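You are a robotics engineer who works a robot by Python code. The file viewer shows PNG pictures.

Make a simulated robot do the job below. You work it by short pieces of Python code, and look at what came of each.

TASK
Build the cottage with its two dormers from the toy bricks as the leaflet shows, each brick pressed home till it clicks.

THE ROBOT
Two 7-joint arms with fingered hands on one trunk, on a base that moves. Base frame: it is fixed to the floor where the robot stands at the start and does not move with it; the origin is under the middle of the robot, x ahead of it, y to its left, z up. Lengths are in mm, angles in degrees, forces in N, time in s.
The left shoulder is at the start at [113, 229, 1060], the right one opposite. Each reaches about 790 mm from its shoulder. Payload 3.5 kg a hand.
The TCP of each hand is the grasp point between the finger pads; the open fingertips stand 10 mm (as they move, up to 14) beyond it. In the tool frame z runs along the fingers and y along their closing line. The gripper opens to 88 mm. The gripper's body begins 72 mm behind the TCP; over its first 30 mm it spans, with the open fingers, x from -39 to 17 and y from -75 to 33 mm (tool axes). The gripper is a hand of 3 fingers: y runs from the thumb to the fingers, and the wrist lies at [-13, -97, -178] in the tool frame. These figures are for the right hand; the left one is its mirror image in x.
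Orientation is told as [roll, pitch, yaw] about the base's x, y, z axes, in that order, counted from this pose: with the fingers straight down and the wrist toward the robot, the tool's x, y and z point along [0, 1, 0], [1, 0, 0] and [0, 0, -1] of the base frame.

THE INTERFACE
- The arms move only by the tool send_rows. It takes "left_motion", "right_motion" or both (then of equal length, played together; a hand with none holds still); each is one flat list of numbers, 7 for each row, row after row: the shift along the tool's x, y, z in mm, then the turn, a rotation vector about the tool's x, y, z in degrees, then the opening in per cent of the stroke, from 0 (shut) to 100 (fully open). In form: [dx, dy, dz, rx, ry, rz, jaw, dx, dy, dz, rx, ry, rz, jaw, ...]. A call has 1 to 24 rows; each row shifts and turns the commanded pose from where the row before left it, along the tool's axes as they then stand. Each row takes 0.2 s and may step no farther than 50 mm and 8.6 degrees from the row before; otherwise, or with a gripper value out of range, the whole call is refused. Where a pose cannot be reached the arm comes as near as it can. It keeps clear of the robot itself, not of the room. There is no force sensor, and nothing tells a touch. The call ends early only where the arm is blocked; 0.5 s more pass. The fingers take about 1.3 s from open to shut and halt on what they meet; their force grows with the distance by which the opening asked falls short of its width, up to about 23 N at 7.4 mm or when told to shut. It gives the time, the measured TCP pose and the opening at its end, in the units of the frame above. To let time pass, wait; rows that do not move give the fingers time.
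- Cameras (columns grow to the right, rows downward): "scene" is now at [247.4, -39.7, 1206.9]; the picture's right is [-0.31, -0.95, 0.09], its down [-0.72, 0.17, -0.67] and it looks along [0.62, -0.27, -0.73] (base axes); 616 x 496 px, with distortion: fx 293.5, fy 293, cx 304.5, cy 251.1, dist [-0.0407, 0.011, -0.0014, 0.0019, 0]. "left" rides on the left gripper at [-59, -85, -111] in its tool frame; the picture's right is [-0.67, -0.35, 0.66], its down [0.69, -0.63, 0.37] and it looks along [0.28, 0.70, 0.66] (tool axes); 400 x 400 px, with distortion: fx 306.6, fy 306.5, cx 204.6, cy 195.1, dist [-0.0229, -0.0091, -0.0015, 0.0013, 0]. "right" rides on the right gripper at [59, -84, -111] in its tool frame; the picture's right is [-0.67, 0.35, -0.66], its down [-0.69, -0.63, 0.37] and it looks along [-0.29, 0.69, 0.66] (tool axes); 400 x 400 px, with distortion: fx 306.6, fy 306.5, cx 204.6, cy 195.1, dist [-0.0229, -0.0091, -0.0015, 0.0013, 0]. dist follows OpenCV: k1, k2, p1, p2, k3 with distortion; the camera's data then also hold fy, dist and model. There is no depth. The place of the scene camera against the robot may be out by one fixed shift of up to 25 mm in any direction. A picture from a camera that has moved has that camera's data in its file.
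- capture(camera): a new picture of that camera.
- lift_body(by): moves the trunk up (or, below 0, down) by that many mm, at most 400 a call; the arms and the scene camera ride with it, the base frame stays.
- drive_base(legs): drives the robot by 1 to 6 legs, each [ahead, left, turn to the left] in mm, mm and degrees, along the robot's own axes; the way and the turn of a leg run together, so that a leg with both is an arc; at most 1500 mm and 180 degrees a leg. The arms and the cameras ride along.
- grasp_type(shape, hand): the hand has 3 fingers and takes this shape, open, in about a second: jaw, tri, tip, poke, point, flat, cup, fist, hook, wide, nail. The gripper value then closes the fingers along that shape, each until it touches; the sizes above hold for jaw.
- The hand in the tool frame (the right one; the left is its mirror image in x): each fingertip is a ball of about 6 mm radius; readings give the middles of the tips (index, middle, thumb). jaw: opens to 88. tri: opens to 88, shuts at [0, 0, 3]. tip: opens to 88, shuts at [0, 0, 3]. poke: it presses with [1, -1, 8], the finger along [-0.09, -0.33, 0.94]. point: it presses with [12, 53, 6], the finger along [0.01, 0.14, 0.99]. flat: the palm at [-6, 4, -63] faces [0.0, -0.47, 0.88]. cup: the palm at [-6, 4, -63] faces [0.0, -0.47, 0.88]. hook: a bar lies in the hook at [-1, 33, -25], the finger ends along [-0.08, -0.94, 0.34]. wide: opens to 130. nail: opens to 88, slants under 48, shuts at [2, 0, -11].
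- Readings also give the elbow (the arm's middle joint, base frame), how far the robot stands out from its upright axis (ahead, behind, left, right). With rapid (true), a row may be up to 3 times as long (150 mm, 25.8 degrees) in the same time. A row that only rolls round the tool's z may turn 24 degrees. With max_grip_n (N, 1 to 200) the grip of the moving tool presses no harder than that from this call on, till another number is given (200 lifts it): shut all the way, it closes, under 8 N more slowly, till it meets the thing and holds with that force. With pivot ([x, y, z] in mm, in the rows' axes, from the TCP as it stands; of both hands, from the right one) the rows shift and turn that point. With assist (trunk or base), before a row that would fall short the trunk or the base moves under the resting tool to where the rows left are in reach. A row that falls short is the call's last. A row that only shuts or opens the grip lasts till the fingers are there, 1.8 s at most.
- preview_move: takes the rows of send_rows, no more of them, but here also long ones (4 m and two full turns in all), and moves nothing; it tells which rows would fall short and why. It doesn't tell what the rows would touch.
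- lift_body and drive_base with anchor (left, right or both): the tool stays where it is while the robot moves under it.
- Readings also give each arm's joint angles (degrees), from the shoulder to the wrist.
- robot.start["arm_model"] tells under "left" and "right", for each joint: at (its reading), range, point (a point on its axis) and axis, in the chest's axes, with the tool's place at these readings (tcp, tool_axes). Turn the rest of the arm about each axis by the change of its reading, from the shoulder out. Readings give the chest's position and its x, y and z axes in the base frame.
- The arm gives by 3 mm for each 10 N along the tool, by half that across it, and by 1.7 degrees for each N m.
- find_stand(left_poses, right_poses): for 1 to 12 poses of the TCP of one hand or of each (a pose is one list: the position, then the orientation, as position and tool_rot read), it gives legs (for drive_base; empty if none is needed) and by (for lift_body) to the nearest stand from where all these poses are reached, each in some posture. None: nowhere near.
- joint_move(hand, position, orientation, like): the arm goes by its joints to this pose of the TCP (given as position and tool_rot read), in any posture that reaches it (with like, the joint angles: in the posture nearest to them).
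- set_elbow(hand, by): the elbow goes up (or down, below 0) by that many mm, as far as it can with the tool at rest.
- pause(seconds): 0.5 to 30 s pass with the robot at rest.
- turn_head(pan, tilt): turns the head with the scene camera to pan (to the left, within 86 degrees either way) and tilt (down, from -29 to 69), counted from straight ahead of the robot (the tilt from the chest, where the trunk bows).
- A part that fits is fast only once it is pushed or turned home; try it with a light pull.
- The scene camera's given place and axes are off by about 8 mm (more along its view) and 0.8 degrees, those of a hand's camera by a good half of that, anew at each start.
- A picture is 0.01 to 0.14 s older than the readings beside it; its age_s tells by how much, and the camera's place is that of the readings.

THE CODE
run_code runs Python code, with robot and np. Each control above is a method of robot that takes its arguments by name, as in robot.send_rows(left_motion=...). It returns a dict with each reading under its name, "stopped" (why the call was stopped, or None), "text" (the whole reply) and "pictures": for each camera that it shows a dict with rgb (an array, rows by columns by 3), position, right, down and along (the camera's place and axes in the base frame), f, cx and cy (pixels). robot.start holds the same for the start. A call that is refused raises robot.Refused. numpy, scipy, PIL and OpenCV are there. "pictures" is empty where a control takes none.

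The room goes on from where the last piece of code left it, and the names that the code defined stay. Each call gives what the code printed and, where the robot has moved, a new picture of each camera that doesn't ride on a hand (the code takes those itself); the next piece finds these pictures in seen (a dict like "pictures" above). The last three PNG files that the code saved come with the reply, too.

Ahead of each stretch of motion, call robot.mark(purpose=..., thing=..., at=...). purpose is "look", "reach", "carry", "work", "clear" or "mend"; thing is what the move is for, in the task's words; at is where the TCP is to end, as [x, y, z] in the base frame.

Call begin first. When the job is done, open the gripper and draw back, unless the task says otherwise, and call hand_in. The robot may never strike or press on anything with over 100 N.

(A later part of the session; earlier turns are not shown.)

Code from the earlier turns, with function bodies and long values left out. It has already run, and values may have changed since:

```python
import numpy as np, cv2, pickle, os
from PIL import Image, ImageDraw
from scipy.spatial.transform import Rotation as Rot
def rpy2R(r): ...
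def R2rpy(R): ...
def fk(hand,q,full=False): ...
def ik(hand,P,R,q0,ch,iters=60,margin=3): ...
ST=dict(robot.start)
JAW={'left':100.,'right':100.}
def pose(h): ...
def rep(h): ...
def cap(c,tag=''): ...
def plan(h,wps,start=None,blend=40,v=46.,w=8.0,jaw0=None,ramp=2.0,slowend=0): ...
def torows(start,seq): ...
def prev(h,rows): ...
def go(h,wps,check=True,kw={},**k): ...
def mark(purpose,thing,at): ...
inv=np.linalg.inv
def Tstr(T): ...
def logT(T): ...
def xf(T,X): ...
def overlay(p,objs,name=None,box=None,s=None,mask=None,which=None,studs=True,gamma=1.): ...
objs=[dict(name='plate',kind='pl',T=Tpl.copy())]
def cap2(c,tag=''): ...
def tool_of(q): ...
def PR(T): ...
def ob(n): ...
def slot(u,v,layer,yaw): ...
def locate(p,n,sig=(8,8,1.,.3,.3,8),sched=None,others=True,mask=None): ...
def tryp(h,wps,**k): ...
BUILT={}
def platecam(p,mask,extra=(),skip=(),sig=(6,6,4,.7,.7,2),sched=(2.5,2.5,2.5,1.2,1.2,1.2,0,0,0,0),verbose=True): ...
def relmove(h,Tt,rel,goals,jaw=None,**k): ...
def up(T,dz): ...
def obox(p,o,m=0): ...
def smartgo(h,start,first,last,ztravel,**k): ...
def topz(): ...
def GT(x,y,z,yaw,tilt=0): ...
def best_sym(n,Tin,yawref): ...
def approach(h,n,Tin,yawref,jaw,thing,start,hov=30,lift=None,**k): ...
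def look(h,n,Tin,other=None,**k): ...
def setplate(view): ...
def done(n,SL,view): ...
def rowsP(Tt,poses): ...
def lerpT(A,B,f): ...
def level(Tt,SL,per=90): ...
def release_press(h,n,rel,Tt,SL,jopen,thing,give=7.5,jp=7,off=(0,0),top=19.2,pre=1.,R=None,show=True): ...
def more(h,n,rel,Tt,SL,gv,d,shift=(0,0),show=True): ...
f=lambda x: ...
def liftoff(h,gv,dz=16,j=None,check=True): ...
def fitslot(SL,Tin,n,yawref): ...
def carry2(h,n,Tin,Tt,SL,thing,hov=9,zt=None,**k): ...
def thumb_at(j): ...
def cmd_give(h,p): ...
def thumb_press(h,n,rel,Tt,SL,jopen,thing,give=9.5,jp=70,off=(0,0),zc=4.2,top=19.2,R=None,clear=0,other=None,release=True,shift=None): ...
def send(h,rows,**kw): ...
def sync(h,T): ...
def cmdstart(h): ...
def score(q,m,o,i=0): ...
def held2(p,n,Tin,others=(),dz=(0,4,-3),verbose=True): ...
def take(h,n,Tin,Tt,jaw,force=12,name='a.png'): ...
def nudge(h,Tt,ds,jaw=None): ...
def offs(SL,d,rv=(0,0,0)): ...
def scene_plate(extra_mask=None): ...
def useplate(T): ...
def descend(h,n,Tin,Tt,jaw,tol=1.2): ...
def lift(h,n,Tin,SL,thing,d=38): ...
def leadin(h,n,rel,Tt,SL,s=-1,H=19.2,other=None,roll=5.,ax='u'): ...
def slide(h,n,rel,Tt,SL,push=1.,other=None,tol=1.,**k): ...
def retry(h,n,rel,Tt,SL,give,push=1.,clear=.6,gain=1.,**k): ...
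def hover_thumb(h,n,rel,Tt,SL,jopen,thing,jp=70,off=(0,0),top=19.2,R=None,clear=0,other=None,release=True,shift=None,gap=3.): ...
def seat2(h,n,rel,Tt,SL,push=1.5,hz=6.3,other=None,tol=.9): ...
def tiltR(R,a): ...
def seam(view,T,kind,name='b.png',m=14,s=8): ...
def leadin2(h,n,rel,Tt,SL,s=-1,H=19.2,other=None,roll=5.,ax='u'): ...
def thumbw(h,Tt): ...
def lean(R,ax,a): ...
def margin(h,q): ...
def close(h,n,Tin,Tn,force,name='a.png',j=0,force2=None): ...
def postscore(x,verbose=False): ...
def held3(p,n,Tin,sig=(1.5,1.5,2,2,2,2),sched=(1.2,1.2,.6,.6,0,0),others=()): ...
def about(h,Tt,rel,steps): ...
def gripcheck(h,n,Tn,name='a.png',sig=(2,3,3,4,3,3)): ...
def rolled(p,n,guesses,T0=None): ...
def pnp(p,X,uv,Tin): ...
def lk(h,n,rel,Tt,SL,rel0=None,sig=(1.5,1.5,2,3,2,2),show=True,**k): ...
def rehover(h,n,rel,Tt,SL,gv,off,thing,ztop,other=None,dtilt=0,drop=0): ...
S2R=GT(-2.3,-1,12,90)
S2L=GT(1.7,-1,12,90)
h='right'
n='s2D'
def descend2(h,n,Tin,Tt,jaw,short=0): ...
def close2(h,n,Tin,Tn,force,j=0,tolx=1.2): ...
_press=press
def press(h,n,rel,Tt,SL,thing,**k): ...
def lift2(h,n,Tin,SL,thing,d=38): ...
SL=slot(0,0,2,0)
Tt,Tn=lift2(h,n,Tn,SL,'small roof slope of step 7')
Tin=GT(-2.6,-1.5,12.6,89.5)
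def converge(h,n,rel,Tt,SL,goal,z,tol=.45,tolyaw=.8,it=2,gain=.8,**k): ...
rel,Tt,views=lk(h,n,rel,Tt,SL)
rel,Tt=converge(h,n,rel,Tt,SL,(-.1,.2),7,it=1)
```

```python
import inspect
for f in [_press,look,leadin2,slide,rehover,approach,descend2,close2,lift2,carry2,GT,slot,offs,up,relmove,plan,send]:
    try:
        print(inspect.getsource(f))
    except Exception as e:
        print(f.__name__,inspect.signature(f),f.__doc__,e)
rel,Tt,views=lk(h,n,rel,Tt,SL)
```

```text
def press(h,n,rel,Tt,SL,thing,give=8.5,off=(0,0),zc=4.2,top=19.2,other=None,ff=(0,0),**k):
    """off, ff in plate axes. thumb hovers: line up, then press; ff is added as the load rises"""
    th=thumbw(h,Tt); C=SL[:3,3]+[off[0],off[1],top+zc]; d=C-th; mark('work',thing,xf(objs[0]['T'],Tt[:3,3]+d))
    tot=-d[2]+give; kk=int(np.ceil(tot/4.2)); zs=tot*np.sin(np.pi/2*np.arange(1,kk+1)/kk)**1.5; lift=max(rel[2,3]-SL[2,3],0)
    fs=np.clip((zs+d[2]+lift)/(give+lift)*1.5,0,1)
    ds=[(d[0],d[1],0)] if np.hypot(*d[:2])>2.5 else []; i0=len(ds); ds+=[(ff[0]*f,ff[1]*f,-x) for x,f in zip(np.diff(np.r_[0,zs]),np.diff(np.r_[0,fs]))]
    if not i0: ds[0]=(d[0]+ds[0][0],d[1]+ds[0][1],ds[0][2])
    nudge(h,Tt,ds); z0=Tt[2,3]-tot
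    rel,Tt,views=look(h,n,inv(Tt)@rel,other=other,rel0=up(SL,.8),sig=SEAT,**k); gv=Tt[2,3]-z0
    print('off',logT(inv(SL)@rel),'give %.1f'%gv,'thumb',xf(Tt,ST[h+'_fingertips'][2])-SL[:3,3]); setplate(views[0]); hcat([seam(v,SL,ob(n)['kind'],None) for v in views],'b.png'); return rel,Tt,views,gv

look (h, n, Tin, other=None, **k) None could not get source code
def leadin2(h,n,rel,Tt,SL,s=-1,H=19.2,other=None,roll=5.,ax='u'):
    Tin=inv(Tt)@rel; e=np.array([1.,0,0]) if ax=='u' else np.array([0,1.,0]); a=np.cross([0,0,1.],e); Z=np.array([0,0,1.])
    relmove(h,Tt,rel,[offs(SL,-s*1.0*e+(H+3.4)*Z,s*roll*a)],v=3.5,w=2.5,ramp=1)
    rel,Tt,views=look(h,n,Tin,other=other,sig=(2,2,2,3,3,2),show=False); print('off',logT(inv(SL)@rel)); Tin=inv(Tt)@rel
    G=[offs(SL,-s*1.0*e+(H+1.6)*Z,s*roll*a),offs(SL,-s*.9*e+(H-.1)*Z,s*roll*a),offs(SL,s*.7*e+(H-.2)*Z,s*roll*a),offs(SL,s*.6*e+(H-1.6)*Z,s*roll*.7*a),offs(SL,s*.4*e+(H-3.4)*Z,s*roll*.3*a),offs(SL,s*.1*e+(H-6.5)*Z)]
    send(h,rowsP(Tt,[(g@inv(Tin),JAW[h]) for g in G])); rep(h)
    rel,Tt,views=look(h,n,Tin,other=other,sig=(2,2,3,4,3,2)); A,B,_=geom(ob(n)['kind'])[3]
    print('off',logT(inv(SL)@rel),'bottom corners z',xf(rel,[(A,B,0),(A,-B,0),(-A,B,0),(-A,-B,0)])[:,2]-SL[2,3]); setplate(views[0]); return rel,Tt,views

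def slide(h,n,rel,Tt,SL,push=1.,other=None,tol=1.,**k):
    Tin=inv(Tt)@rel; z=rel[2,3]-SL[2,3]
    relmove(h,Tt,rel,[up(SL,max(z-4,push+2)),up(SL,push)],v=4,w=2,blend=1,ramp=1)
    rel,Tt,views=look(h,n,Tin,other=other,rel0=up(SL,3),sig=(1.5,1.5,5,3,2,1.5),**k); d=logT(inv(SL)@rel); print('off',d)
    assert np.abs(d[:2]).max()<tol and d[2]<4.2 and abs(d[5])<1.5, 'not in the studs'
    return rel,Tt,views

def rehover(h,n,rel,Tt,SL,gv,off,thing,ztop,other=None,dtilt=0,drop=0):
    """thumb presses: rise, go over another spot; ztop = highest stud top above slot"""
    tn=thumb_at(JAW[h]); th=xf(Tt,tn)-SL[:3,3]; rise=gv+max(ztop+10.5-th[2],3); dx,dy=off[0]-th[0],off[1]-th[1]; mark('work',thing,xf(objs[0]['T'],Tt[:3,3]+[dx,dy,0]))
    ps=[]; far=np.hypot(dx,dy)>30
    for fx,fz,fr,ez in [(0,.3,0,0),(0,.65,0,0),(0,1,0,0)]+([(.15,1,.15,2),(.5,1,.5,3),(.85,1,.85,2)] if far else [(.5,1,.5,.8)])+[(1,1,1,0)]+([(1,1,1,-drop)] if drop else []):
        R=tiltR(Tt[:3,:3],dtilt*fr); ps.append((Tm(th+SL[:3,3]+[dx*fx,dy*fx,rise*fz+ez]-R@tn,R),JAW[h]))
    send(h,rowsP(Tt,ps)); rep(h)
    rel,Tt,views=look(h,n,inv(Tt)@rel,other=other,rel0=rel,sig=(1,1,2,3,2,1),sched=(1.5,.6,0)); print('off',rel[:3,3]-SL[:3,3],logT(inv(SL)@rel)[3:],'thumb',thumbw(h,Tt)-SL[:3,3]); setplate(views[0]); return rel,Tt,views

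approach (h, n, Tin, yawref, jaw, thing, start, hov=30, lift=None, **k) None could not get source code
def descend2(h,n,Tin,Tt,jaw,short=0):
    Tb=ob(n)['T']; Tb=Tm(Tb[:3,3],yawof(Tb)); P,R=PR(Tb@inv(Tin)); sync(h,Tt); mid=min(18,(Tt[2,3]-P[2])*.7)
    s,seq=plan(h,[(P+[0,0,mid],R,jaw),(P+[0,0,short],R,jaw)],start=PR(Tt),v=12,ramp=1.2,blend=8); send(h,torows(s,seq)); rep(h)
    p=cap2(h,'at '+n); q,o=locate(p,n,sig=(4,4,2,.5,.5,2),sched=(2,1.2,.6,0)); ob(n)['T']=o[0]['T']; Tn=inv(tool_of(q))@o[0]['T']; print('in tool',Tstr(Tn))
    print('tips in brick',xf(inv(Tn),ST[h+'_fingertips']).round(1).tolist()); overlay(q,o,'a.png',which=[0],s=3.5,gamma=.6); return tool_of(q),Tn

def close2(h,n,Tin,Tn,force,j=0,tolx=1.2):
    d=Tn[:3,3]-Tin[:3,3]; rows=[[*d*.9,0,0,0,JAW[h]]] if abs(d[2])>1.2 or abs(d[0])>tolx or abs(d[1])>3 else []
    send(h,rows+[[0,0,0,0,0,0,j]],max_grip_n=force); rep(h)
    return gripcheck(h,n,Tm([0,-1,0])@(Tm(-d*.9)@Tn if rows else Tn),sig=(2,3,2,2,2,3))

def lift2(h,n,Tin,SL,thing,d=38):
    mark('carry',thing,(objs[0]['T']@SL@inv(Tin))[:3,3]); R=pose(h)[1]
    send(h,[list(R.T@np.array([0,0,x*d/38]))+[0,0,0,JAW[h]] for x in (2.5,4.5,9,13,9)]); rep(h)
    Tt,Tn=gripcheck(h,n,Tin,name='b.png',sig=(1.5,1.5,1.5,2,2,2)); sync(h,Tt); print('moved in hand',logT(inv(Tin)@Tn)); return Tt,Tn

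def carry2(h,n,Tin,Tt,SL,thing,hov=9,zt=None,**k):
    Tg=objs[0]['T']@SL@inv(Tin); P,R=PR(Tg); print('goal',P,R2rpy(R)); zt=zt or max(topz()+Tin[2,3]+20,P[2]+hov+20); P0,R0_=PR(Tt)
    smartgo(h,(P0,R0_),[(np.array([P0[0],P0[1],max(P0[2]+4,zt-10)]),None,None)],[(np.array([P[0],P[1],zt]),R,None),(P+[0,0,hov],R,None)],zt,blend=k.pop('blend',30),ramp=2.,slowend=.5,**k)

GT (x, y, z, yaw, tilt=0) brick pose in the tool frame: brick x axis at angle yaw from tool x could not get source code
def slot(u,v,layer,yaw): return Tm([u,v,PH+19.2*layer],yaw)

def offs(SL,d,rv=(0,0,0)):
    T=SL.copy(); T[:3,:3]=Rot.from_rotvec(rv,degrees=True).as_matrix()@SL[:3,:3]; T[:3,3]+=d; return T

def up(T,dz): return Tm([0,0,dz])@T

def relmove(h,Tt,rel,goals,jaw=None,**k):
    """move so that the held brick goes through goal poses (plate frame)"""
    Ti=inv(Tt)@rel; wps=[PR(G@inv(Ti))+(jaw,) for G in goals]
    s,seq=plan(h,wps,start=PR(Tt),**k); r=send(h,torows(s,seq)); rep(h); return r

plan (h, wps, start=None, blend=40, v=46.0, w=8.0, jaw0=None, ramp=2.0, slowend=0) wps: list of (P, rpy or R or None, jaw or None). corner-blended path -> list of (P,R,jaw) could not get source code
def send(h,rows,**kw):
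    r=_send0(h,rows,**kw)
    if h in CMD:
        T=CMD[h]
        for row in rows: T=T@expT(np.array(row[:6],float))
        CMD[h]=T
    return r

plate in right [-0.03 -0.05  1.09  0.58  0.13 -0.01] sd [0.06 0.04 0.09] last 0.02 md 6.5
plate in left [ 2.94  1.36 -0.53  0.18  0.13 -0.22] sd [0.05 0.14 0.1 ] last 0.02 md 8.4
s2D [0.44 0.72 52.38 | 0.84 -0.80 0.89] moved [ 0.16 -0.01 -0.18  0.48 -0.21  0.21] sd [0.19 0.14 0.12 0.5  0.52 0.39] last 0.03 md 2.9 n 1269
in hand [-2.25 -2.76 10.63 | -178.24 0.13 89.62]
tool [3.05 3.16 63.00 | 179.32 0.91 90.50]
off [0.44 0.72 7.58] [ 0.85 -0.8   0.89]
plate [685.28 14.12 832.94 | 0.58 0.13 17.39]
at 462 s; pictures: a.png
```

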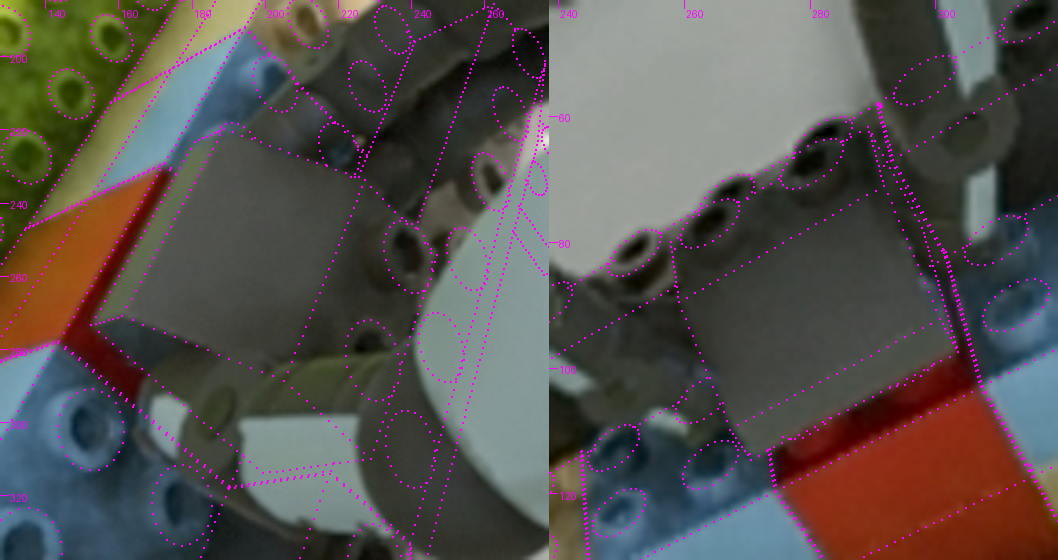

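```python
th7='front roof slope (2x2, middle)'
mark('carry',th7,xf(objs[0]['T'],Tt[:3,3]+[0,0,-5]))
about(h,Tt,rel,[(-.35,-.8,-1.6,-.4,.4,-.7),(0,-.1,-2.2,0),(0,0,-1.9,0)])
rel,Tt,views=lk(h,n,rel,Tt,SL,rel0=up(SL,3.5),sig=(1.5,1.5,3,3,2,1.5))
print(xf(Tt,ST[h+'_fingertips'])-SL[:3,3])
```

```text
right t 463.0 P [689.3, 19.2, 891.9] rot [-0.7, -0.4, 17.5] w 27.4 tips [[4.6, 17.9, 2.5], [-9.4, 18.2, 3.0], [-0.2, -21.7, 2.4]] q [107.9, 22.1, -71.7, 100.8, 89.1, -106.8, 117.8] stopped None
plate in right [1.02 0.9  0.37 0.57 0.02 0.04] sd [0.05 0.04 0.09] last 0.01 md 5.8
plate in left [ 2.45  1.49 -0.57  0.16  0.14 -0.17] sd [0.05 0.14 0.1 ] last 0.01 md 9.1
s2D [0.05 0.19 48.15 | 0.03 -0.06 -0.02] moved [ 0.05  0.19 -0.15  0.03 -0.06 -0.02] sd [0.2  0.14 0.16 0.62 0.57 0.39] last 0.04 md 3.1 n 1237
in hand [-2.29 -2.73 10.22 | -178.55 -0.29 89.92]
tool [2.73 2.72 58.33 | 179.64 1.42 89.90]
off [0.05 0.19 3.35] [ 0.03 -0.06 -0.02]
plate [685.99 15.28 832.23 | 0.57 0.02 17.43]
[[ 20.65   7.23  11.03]
 [ 20.93  -6.78  10.87]
 [-18.96   2.5   11.  ]]
at 464 s; pictures: scene, a.png
```

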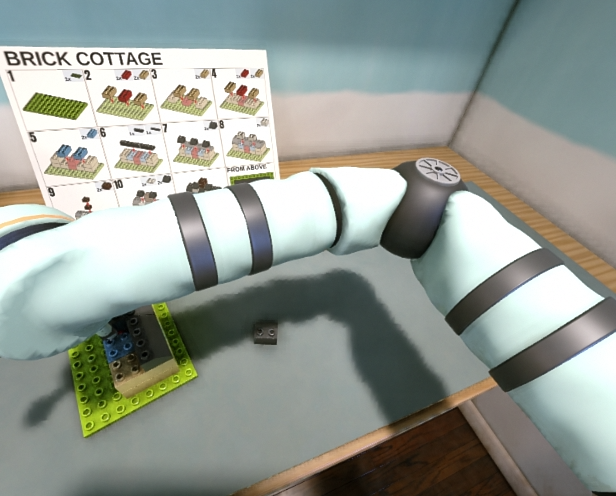

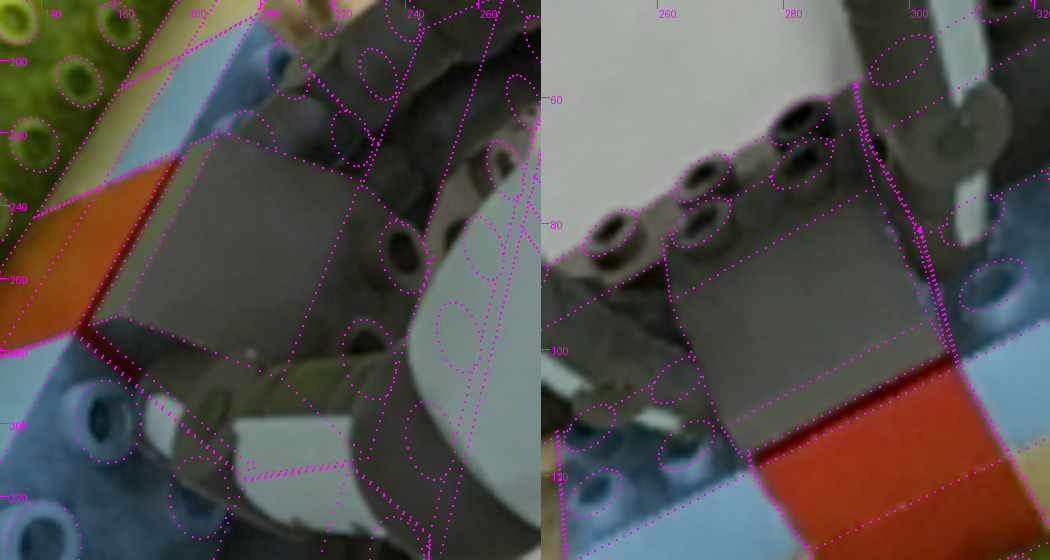

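```python
sync(h,objs[0]['T']@Tt)
rel,Tt,views=hover_thumb(h,n,rel,Tt,SL,47,th7,R=tiltR(level(Tt,SL),8),off=(3,-2.5))
print(thumbw(h,Tt)-SL[:3,3])
```

```text
right t 467.4 P [726.7, 24.7, 919.6] rot [0.7, -7.6, 17.0] w 58.1 tips [[4.7, 36.2, 3.4], [-8.6, 35.8, 2.7], [0.1, -37.0, 2.1]] q [108.0, 23.1, -69.7, 97.9, 81.5, -103.2, 113.5] stopped None
plate in right [-0.78 -0.02  0.37  0.47  0.18 -0.07] sd [0.1  0.06 0.14] last 0.01 md 6.6
plate in left [ 1.43  0.43 -0.76  0.17  0.07 -0.08] sd [0.04 0.13 0.09] last 0.02 md 8.4
s2D [0.32 -0.01 46.89 | -0.62 0.16 0.23] moved [ 0.27 -0.19 -1.26 -0.66  0.22  0.25] sd [0.09 0.09 0.18 0.43 0.31 0.22] last 0.04 md 3.3 n 1542
in hand [2.30 -45.28 33.98 | 179.22 -7.81 89.55]
tool [40.66 -2.62 86.60 | 172.34 -0.21 89.79]
off [ 0.32 -0.01  2.09 -0.62  0.16  0.23] thumb [ 4.27 -2.35 34.79]
[ 4.27 -2.35 34.79]
at 468 s; pictures: scene, a.png
```

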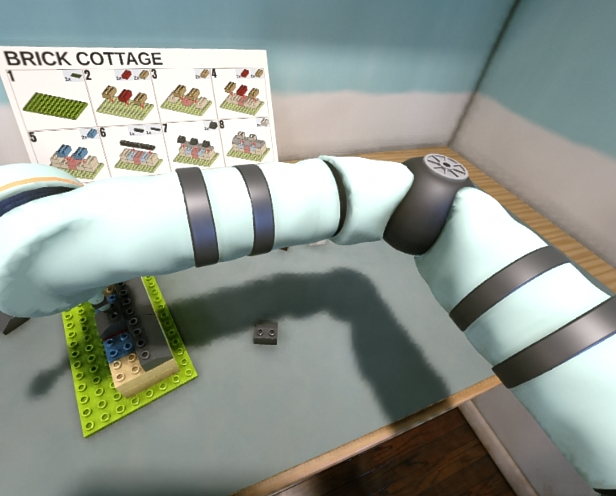

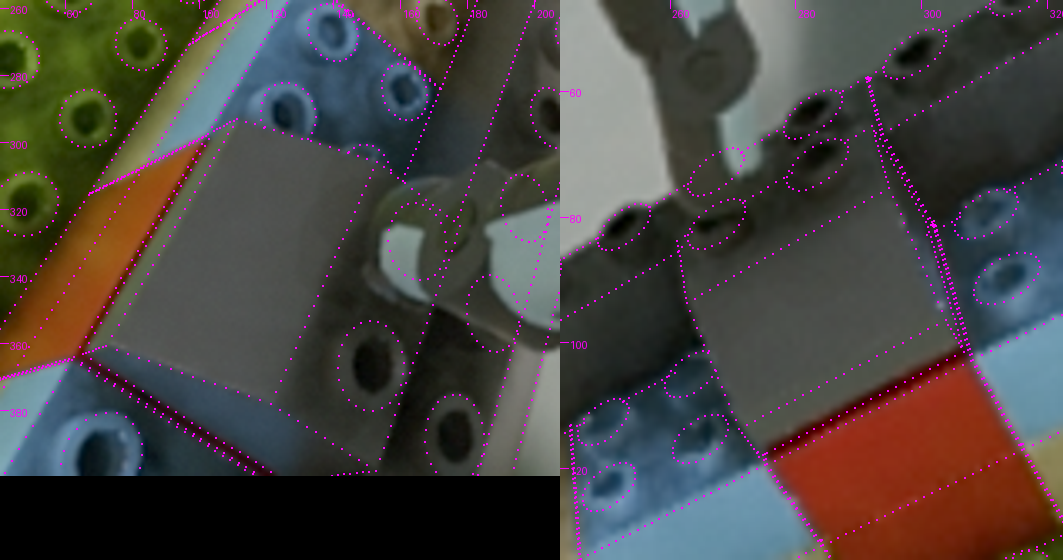

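```python
rel,Tt,views,gv=press(h,n,rel,Tt,SL,th7,off=(2.3,-2.8),give=9,zc=5.5,ff=(2,0),sched=(1.5,.6,0))
```

```text
right t 469.6 P [726.3, 23.8, 910.5] rot [0.9, -6.8, 17.1] w 61.8 tips [[4.7, 36.2, 3.4], [-8.6, 35.8, 2.7], [-0.9, -36.4, 3.3]] q [106.8, 22.7, -70.1, 97.3, 80.6, -102.2, 112.8] stopped None
plate in right [ 1.16  0.25  1.46  0.37  0.08 -0.02] sd [0.08 0.05 0.12] last 0.01 md 6.9
plate in left [ 1.49  0.19  0.52  0.09  0.01 -0.06] sd [0.04 0.13 0.09] last 0.01 md 7.6
s2D [0.20 0.04 45.02 | -0.63 -0.73 0.07] moved [ 0.21  0.05 -0.58 -0.63 -0.73  0.06] sd [0.09 0.09 0.19 0.42 0.32 0.18] last 0.03 md 3.1 n 1267
in hand [2.30 -43.03 26.03 | 179.00 -6.12 89.85]
tool [39.82 -2.52 75.97 | 173.15 -0.39 89.92]
off [ 0.2   0.04  0.22 -0.63 -0.73  0.06] give 8.5 thumb [ 4.07 -3.32 23.55]
plate [687.01 15.85 833.30 | 0.37 0.08 17.42]
at 470 s; pictures: scene, a.png, b.png
```

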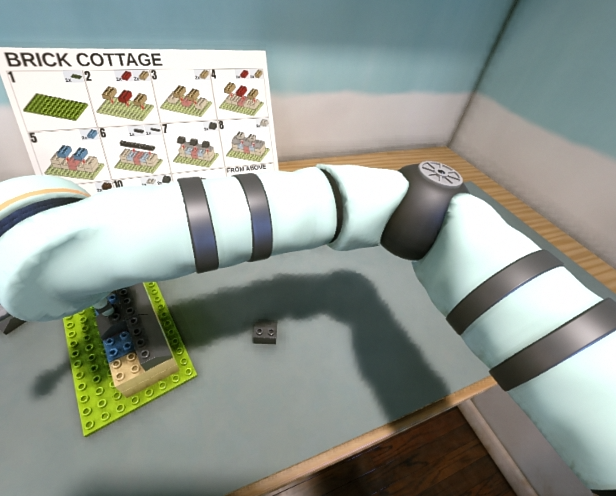

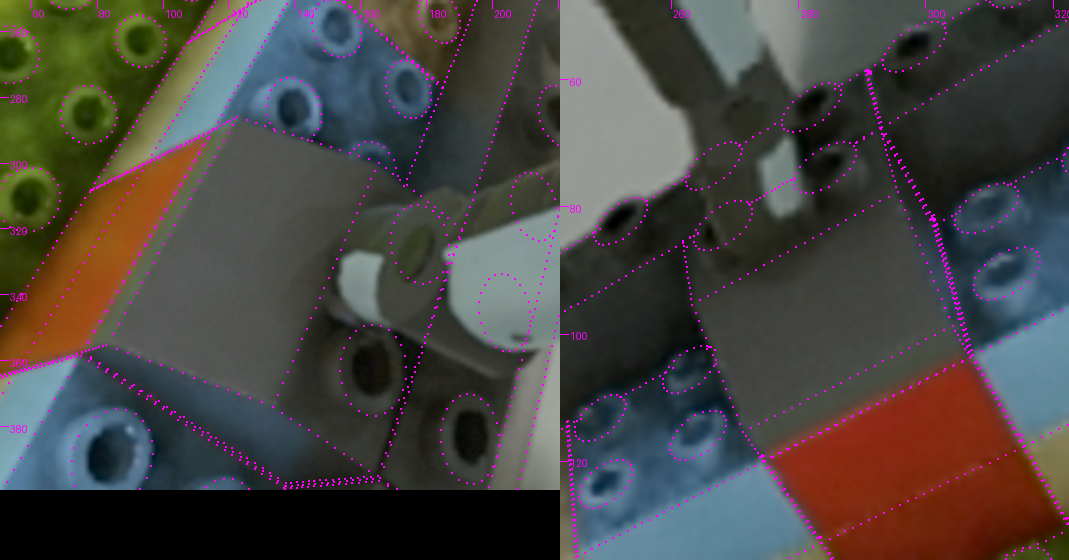

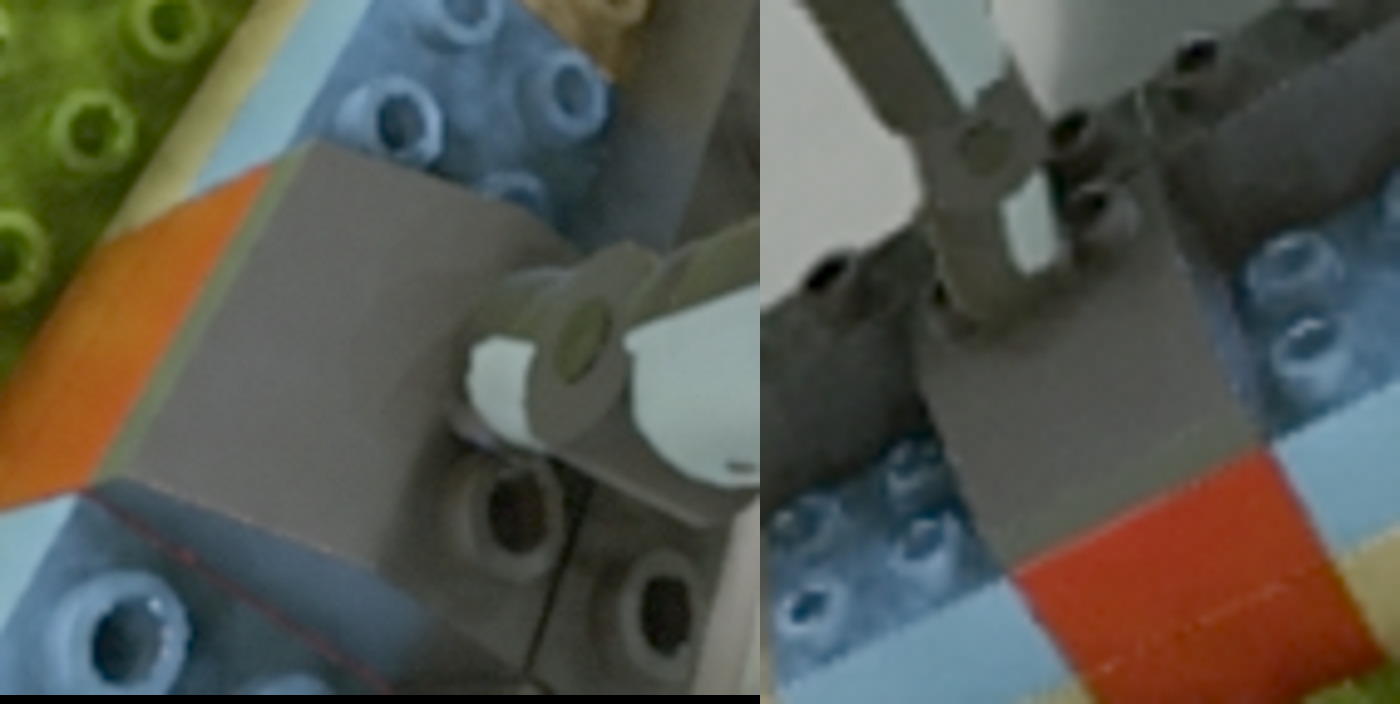

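```python
done(n,SL,views[0])
print(BUILT)
import dis
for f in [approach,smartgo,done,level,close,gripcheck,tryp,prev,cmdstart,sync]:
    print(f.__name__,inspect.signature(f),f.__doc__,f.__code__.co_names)
print(Tstr(ob('s2E')['T']),Tstr(S2R),Tstr(S2L))
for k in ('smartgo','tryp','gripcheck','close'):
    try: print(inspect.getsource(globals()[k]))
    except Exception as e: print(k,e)
```

```text
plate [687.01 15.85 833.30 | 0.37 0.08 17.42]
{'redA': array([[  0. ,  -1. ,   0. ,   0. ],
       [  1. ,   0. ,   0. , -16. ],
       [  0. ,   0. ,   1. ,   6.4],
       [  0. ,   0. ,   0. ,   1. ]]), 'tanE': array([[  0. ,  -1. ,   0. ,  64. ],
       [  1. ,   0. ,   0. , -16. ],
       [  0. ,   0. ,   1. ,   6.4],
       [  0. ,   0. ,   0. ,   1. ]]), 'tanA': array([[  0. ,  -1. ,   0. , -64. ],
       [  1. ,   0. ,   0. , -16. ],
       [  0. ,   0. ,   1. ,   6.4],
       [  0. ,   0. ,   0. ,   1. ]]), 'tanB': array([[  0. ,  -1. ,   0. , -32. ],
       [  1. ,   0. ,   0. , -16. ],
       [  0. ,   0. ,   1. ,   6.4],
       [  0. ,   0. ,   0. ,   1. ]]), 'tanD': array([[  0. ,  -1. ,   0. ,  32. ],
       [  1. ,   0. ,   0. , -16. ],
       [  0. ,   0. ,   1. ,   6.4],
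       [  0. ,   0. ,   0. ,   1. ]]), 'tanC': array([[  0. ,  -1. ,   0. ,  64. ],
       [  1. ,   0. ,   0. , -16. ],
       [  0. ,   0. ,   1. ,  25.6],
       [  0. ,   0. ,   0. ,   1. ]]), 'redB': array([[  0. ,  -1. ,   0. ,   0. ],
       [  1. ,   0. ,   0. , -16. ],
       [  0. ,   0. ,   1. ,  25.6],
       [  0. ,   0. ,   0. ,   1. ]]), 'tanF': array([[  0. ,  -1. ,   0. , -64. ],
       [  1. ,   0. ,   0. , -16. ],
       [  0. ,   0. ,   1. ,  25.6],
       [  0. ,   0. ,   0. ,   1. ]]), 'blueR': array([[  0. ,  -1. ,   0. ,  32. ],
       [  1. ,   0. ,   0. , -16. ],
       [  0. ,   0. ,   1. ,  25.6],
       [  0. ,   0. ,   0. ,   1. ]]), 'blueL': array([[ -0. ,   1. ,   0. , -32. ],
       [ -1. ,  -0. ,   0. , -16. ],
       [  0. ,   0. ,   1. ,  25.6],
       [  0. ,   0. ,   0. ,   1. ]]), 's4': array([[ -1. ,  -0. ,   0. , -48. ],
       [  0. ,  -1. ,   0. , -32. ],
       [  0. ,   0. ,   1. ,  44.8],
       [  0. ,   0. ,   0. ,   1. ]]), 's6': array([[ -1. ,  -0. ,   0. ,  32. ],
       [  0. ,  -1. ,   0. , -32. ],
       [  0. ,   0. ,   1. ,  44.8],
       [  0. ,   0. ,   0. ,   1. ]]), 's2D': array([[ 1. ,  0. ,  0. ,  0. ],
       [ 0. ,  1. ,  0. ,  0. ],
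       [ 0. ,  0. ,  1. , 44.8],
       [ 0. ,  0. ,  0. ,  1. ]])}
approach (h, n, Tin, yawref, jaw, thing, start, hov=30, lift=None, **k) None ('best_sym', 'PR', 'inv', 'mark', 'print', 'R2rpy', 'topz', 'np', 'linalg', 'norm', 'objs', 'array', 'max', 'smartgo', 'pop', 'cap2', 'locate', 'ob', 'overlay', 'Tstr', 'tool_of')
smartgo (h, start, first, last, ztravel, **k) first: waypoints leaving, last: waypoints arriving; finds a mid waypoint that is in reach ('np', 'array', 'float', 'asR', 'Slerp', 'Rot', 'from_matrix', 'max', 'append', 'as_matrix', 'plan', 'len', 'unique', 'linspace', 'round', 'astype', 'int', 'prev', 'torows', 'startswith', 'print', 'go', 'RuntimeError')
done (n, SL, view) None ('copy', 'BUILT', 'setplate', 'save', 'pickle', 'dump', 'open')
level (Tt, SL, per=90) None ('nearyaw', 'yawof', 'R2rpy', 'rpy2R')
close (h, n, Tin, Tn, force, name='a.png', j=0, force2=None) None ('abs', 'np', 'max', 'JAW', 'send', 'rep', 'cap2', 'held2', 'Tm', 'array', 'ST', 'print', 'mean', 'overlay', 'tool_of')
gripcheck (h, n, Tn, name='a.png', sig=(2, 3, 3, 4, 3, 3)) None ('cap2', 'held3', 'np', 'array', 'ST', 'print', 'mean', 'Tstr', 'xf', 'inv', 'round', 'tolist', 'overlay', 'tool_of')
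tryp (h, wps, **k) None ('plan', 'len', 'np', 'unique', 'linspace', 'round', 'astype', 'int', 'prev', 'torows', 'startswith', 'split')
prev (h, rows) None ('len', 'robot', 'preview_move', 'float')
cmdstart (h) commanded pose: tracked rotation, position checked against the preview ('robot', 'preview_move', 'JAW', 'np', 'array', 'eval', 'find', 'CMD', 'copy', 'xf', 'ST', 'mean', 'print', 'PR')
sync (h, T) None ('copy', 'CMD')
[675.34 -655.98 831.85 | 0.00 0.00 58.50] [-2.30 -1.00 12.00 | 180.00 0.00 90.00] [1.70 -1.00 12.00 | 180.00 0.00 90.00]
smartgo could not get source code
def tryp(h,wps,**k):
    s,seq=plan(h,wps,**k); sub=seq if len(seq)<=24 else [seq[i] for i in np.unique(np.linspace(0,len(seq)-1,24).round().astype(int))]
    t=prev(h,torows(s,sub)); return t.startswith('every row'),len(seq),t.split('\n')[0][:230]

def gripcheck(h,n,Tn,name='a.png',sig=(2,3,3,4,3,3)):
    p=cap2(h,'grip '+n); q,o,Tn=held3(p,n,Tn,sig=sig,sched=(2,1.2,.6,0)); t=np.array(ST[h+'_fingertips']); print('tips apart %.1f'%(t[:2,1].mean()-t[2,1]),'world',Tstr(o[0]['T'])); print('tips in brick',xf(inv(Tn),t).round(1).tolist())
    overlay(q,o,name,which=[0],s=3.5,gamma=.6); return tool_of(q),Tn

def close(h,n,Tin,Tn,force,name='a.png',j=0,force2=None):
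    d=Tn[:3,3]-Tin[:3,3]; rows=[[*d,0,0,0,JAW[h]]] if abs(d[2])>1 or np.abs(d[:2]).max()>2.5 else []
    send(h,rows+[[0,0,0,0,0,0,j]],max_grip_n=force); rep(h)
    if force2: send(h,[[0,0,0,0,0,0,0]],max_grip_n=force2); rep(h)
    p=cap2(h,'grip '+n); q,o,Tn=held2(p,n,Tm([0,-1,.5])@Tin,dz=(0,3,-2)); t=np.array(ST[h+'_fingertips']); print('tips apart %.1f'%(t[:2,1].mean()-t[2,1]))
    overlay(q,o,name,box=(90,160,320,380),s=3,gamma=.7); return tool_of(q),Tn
at 470 s; pictures: none, as the robot has not moved
```

```python
st=cmdstart(h); print(st[0],R2rpy(st[1]))
Tg=ob('s2E')['T']@inv(S2R); P,R=PR(Tg); print(P,R2rpy(R),topz())
print(tryp(h,[(st[0]+[0,0,60],None,None),(P+[0,0,110],R,50),(P+[0,0,32],R,50),(P,R,50)],start=st))
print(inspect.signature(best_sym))
p=cap('scene'); Image.fromarray(p['rgb']).resize((1232,992)).save('a.png')
for k,o in enumerate(objs): print(k,o['name'] if 'name' in o else o.keys(),Tstr(o['T']))
```

```text
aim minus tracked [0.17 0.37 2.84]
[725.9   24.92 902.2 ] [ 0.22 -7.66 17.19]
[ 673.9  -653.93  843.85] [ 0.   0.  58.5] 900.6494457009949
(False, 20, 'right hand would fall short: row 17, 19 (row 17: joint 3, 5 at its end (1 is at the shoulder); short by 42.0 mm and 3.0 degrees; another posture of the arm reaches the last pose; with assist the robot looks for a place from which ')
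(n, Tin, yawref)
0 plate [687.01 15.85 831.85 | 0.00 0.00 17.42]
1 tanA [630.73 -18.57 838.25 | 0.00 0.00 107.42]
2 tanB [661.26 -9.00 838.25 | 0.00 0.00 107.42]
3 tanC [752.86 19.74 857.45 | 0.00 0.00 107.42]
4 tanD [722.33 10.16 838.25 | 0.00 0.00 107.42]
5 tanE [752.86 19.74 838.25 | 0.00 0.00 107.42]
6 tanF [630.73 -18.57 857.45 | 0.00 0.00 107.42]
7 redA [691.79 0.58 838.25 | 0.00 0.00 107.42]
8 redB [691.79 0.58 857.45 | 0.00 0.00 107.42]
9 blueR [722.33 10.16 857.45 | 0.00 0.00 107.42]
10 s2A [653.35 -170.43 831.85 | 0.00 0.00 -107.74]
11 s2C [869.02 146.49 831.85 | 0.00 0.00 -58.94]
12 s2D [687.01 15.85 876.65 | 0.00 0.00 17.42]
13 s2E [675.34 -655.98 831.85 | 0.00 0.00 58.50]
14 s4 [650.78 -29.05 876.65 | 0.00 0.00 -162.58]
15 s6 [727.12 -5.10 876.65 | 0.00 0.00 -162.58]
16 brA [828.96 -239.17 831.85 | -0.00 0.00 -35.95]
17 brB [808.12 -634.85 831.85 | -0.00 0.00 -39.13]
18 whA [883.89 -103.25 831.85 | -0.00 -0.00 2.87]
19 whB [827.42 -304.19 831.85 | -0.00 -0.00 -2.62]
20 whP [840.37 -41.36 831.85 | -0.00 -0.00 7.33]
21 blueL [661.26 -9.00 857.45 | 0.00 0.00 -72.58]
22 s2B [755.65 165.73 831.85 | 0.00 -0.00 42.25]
at 473 s; pictures: scene, a.png
```

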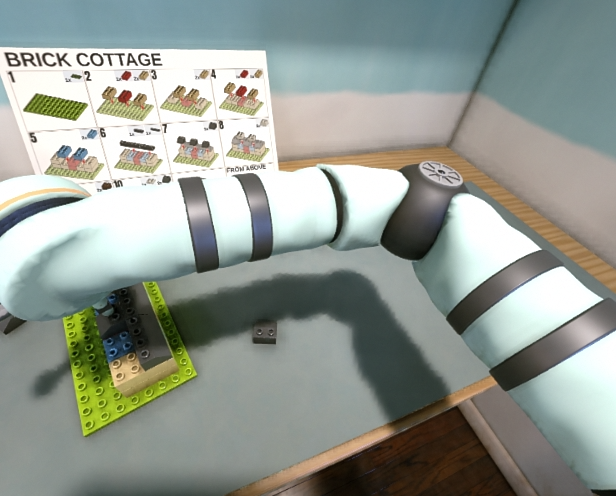

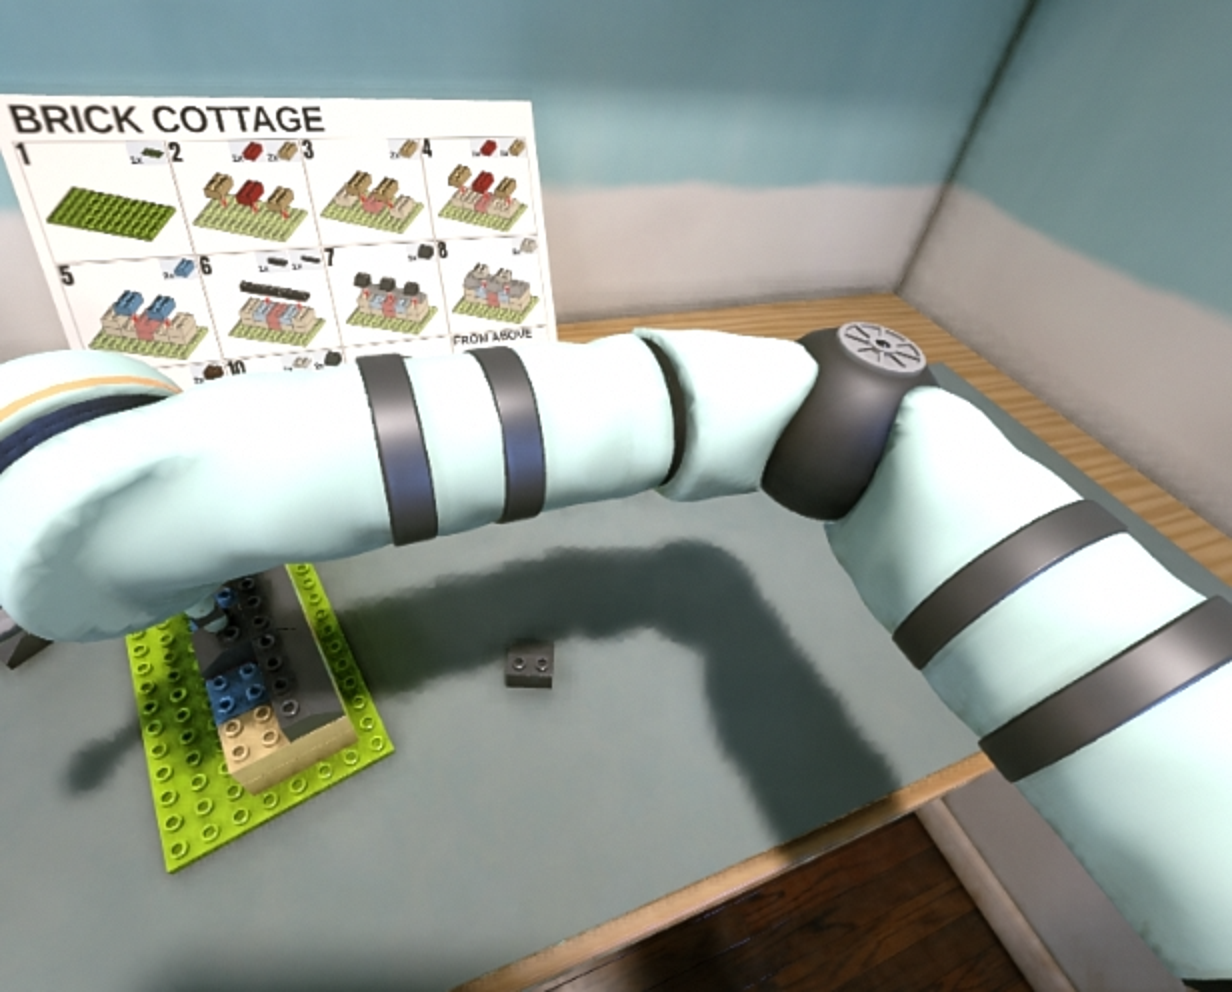

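```python
print([j['range'] for j in robot.start['arm_model']['right']['joints']] if 'joints' in robot.start['arm_model']['right'] else robot.start['arm_model']['right'])
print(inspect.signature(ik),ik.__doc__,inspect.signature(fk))
for mid in [((700,-300,960),0),((700,-400,950),30),((750,-400,930),58),((650,-400,930),20),((620,-350,930),58),((760,-500,900),0),((680,-620,900),0)]:
    print(mid,tryp(h,[(st[0]+[0,0,60],None,None),(np.array(mid[0],float),(0,0,mid[1]),50),(P+[0,0,70],R,50),(P+[0,0,32],R,50),(P,R,50)],start=st))
```

```text
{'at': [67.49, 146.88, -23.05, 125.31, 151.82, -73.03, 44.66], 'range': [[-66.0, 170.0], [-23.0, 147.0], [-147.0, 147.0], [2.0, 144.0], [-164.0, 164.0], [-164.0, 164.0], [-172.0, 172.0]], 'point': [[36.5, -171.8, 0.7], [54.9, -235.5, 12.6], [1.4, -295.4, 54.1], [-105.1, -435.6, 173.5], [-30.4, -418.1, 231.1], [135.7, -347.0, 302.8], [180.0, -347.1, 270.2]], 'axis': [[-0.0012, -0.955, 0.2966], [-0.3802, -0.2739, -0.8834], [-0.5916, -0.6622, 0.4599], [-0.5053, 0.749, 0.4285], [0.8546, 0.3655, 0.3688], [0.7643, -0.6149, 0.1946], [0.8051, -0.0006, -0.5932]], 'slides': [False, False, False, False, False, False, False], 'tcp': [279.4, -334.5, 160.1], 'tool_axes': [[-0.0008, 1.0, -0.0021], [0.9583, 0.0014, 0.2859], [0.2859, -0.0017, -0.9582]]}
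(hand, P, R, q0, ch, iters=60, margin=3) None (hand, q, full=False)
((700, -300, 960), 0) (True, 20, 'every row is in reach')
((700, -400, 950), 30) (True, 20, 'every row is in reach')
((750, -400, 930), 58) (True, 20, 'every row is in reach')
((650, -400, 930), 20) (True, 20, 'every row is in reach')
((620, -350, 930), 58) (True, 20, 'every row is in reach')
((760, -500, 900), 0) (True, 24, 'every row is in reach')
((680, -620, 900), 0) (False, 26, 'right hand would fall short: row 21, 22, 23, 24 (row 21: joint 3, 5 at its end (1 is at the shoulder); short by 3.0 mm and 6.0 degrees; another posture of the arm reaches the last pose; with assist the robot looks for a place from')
at 476 s; pictures: scene
```

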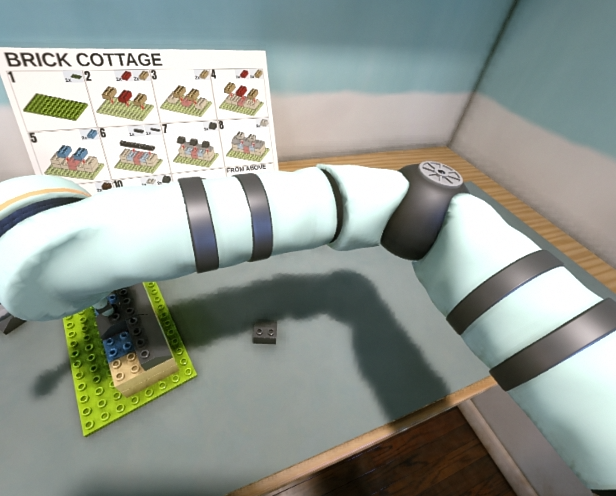

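```python
for yw in (58.5,62,66,72):
  for top in (70,90,110):
    R2=rpy2R([0,0,yw])
    print(yw,top,tryp(h,[(st[0]+[0,0,60],None,None),(np.array([700,-400,945.]),(0,0,42),50),(P+[0,0,top],R2,50),(P+[0,0,32],R2,50),(P-[0,0,3],R2,50)],start=st)[::2])
```

```text
58.5 70 (True, 'every row is in reach')
58.5 90 (True, 'every row is in reach')
58.5 110 (True, 'every row is in reach')
62 70 (True, 'every row is in reach')
62 90 (True, 'every row is in reach')
62 110 (True, 'every row is in reach')
66 70 (True, 'every row is in reach')
66 90 (True, 'every row is in reach')
66 110 (True, 'every row is in reach')
72 70 (True, 'every row is in reach')
72 90 (True, 'every row is in reach')
72 110 (True, 'every row is in reach')
at 479 s; pictures: scene
```

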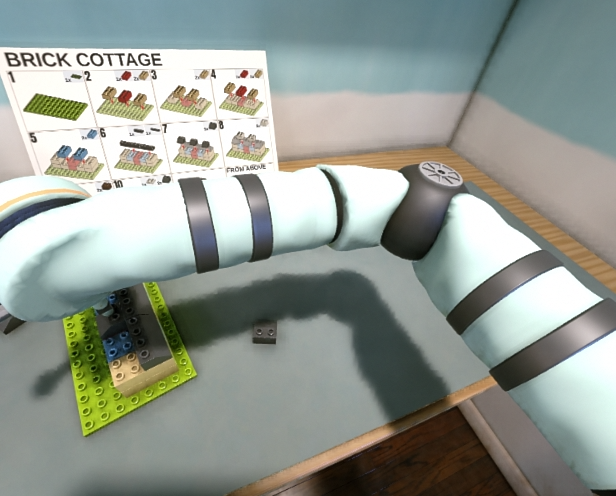

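```python
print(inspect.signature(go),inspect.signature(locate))
def approach2(h,n,Tin,jaw,thing,st,mids,hov=32,top=70,blend=24,Tb=None,sig=(8,8,2,.5,.5,6),**k):
    Tb=ob(n)['T'] if Tb is None else Tb; P,R=PR(Tb@inv(Tin)); mark('reach',thing,P)
    wps=mids+[(P+[0,0,top],R,jaw),(P+[0,0,hov],R,jaw)]
    ok=tryp(h,wps,start=st,blend=blend,**k); print(ok); assert ok[0]
    s,seq=plan(h,wps,start=st,blend=blend,slowend=.5,**k); rows=torows(s,seq)
    for i in range(0,len(rows),24): send(h,rows[i:i+24])
    rep(h)
    p=cap2(h,'over '+n); q,o=locate(p,n,sig=sig); ob(n)['T']=o[0]['T']; print(Tstr(o[0]['T'])); overlay(q,o,'a.png',which=[0],s=3.5,gamma=.6); return tool_of(q)
n='s2E'; th7='front roof slope (2x2, near end)'; SL=slot(-64,0,2,0); Tin=S2R
st=cmdstart(h)
Tt=approach2(h,n,Tin,50,th7,st,[(st[0]+[0,0,62],None,None),(np.array([700,-400,950.]),(0,0,42),50)])
```

```text
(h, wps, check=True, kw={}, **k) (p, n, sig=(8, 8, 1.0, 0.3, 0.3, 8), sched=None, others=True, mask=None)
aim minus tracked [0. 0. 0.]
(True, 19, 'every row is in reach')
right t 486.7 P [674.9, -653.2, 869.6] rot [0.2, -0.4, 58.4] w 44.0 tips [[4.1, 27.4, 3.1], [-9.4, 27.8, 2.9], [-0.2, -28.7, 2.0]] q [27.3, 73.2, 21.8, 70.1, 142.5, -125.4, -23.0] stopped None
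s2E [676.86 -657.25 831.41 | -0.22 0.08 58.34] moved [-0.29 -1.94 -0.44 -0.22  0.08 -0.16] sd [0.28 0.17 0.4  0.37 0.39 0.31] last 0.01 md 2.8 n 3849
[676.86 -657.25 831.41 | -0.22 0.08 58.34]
at 487 s; pictures: scene, a.png
```

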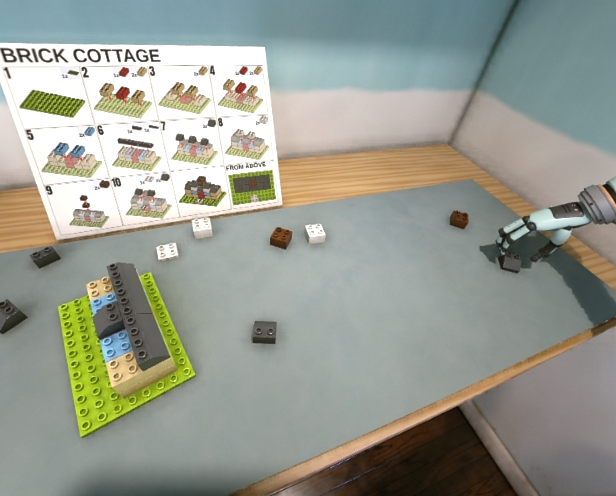

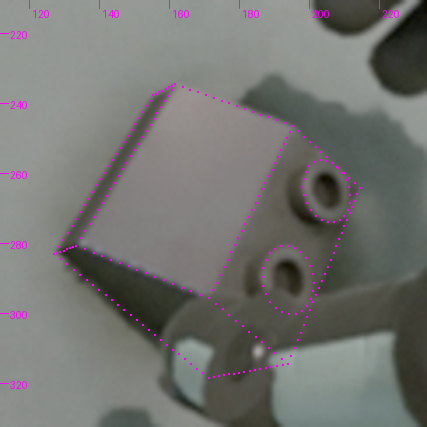

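```python
Tin=GT(-2.3,-1,12.6,90)
Tt,Tn=descend2(h,n,Tin,Tt,50)
```

```text
right t 490.3 P [676.4, -653.9, 845.5] rot [0.3, -0.4, 58.5] w 44.0 tips [[4.1, 27.4, 3.1], [-9.4, 27.8, 2.9], [-0.2, -28.7, 2.0]] q [26.6, 70.3, 22.1, 69.9, 139.0, -124.0, -25.8] stopped None
s2E [675.13 -657.45 832.79 | -0.09 0.18 58.09] moved [-1.09  1.36  1.38  0.13  0.1  -0.25] sd [0.29 0.16 0.34 0.35 0.34 0.29] last 0.03 md 2.6 n 4228
in tool [-2.52 -1.99 11.23 | 179.58 -0.36 90.39]
tips in brick [[29.3, 6.8, 8.4], [29.8, -6.7, 8.5], [-26.8, 2.1, 9.1]]
at 491 s; pictures: scene, a.png
```

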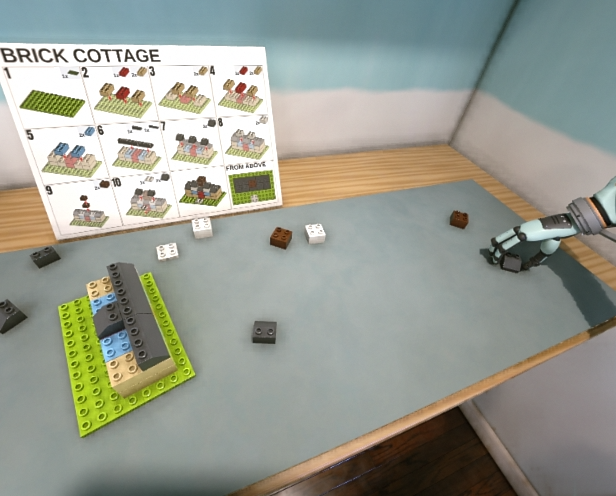

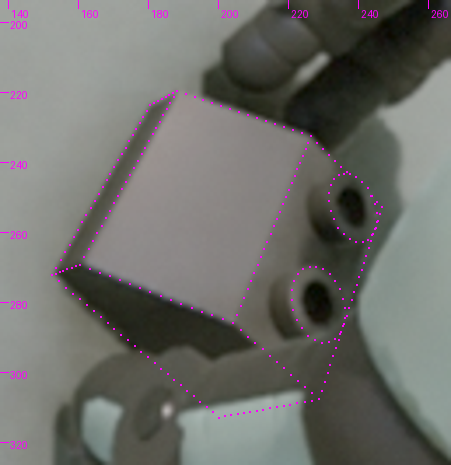

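```python
Tt,Tn=close2(h,n,Tn,Tn,7)
```

```text
right t 494.1 P [676.4, -653.8, 845.6] rot [0.2, -0.5, 58.3] w 28.8 tips [[5.0, 17.6, 2.3], [-9.1, 18.8, 3.4], [0.1, -22.6, 2.2]] q [26.6, 70.3, 22.0, 69.9, 139.0, -124.0, -25.8] stopped None
in hand [-2.05 -3.50 10.64 | -179.17 -1.39 91.41] md 2.6 sd [0.48 0.22 0.45 0.61 0.82 0.4 ]
tips apart 40.8 world [673.95 -658.49 833.48 | 1.16 1.21 57.06]
tips in brick [[20.7, 7.7, 8.7], [22.3, -6.4, 7.9], [-19.3, 1.8, 7.9]]
at 495 s; pictures: scene, a.png
```

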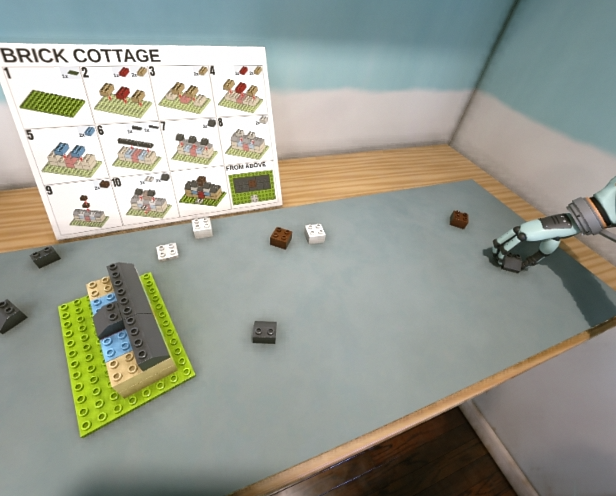

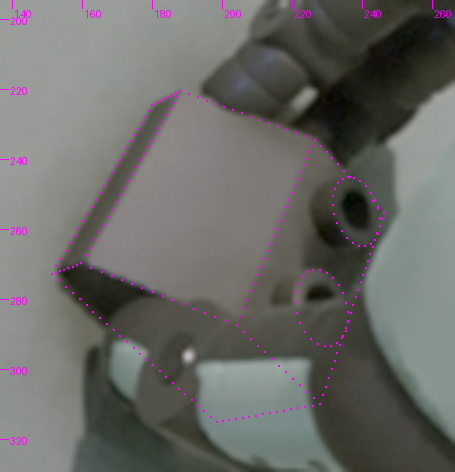

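```python
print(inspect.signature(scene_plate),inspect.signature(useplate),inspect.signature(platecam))
T=scene_plate(); print(Tstr(T), Tstr(objs[0]['T']))
Tt,Tin=lift2(h,n,Tn,SL,th7)
```

```text
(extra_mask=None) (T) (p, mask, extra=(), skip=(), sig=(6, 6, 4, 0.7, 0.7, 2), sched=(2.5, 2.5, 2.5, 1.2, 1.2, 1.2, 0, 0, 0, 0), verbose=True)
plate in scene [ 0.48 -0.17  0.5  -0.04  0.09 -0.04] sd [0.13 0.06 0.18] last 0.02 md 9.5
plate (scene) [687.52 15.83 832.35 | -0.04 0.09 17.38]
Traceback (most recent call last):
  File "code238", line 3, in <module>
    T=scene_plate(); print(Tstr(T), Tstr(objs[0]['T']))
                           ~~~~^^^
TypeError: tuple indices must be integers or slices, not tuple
at 497 s; pictures: none, as the robot has not moved
```

```python
Tt,Tin=lift2(h,n,Tn,SL,th7)
```

```text
right t 498.2 P [676.0, -654.8, 883.0] rot [0.3, -0.2, 58.5] w 28.4 tips [[5.0, 17.6, 2.3], [-8.5, 18.1, 3.2], [0.1, -22.6, 2.2]] q [27.9, 75.3, 20.6, 69.4, 144.5, -125.4, -22.7] stopped None
in hand [-2.29 -2.85 11.18 | -178.83 -0.87 91.40] md 2.3 sd [0.47 0.23 0.43 0.59 0.79 0.39]
tips apart 40.5 world [675.58 -658.05 869.18 | 1.54 0.57 57.06]
tips in brick [[20.1, 8.0, 9.0], [21.0, -5.5, 8.4], [-19.9, 2.1, 8.6]]
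moved in hand [ 0.67 -0.23 -0.52  0.34 -0.52  0.02]
at 499 s; pictures: scene, b.png
```

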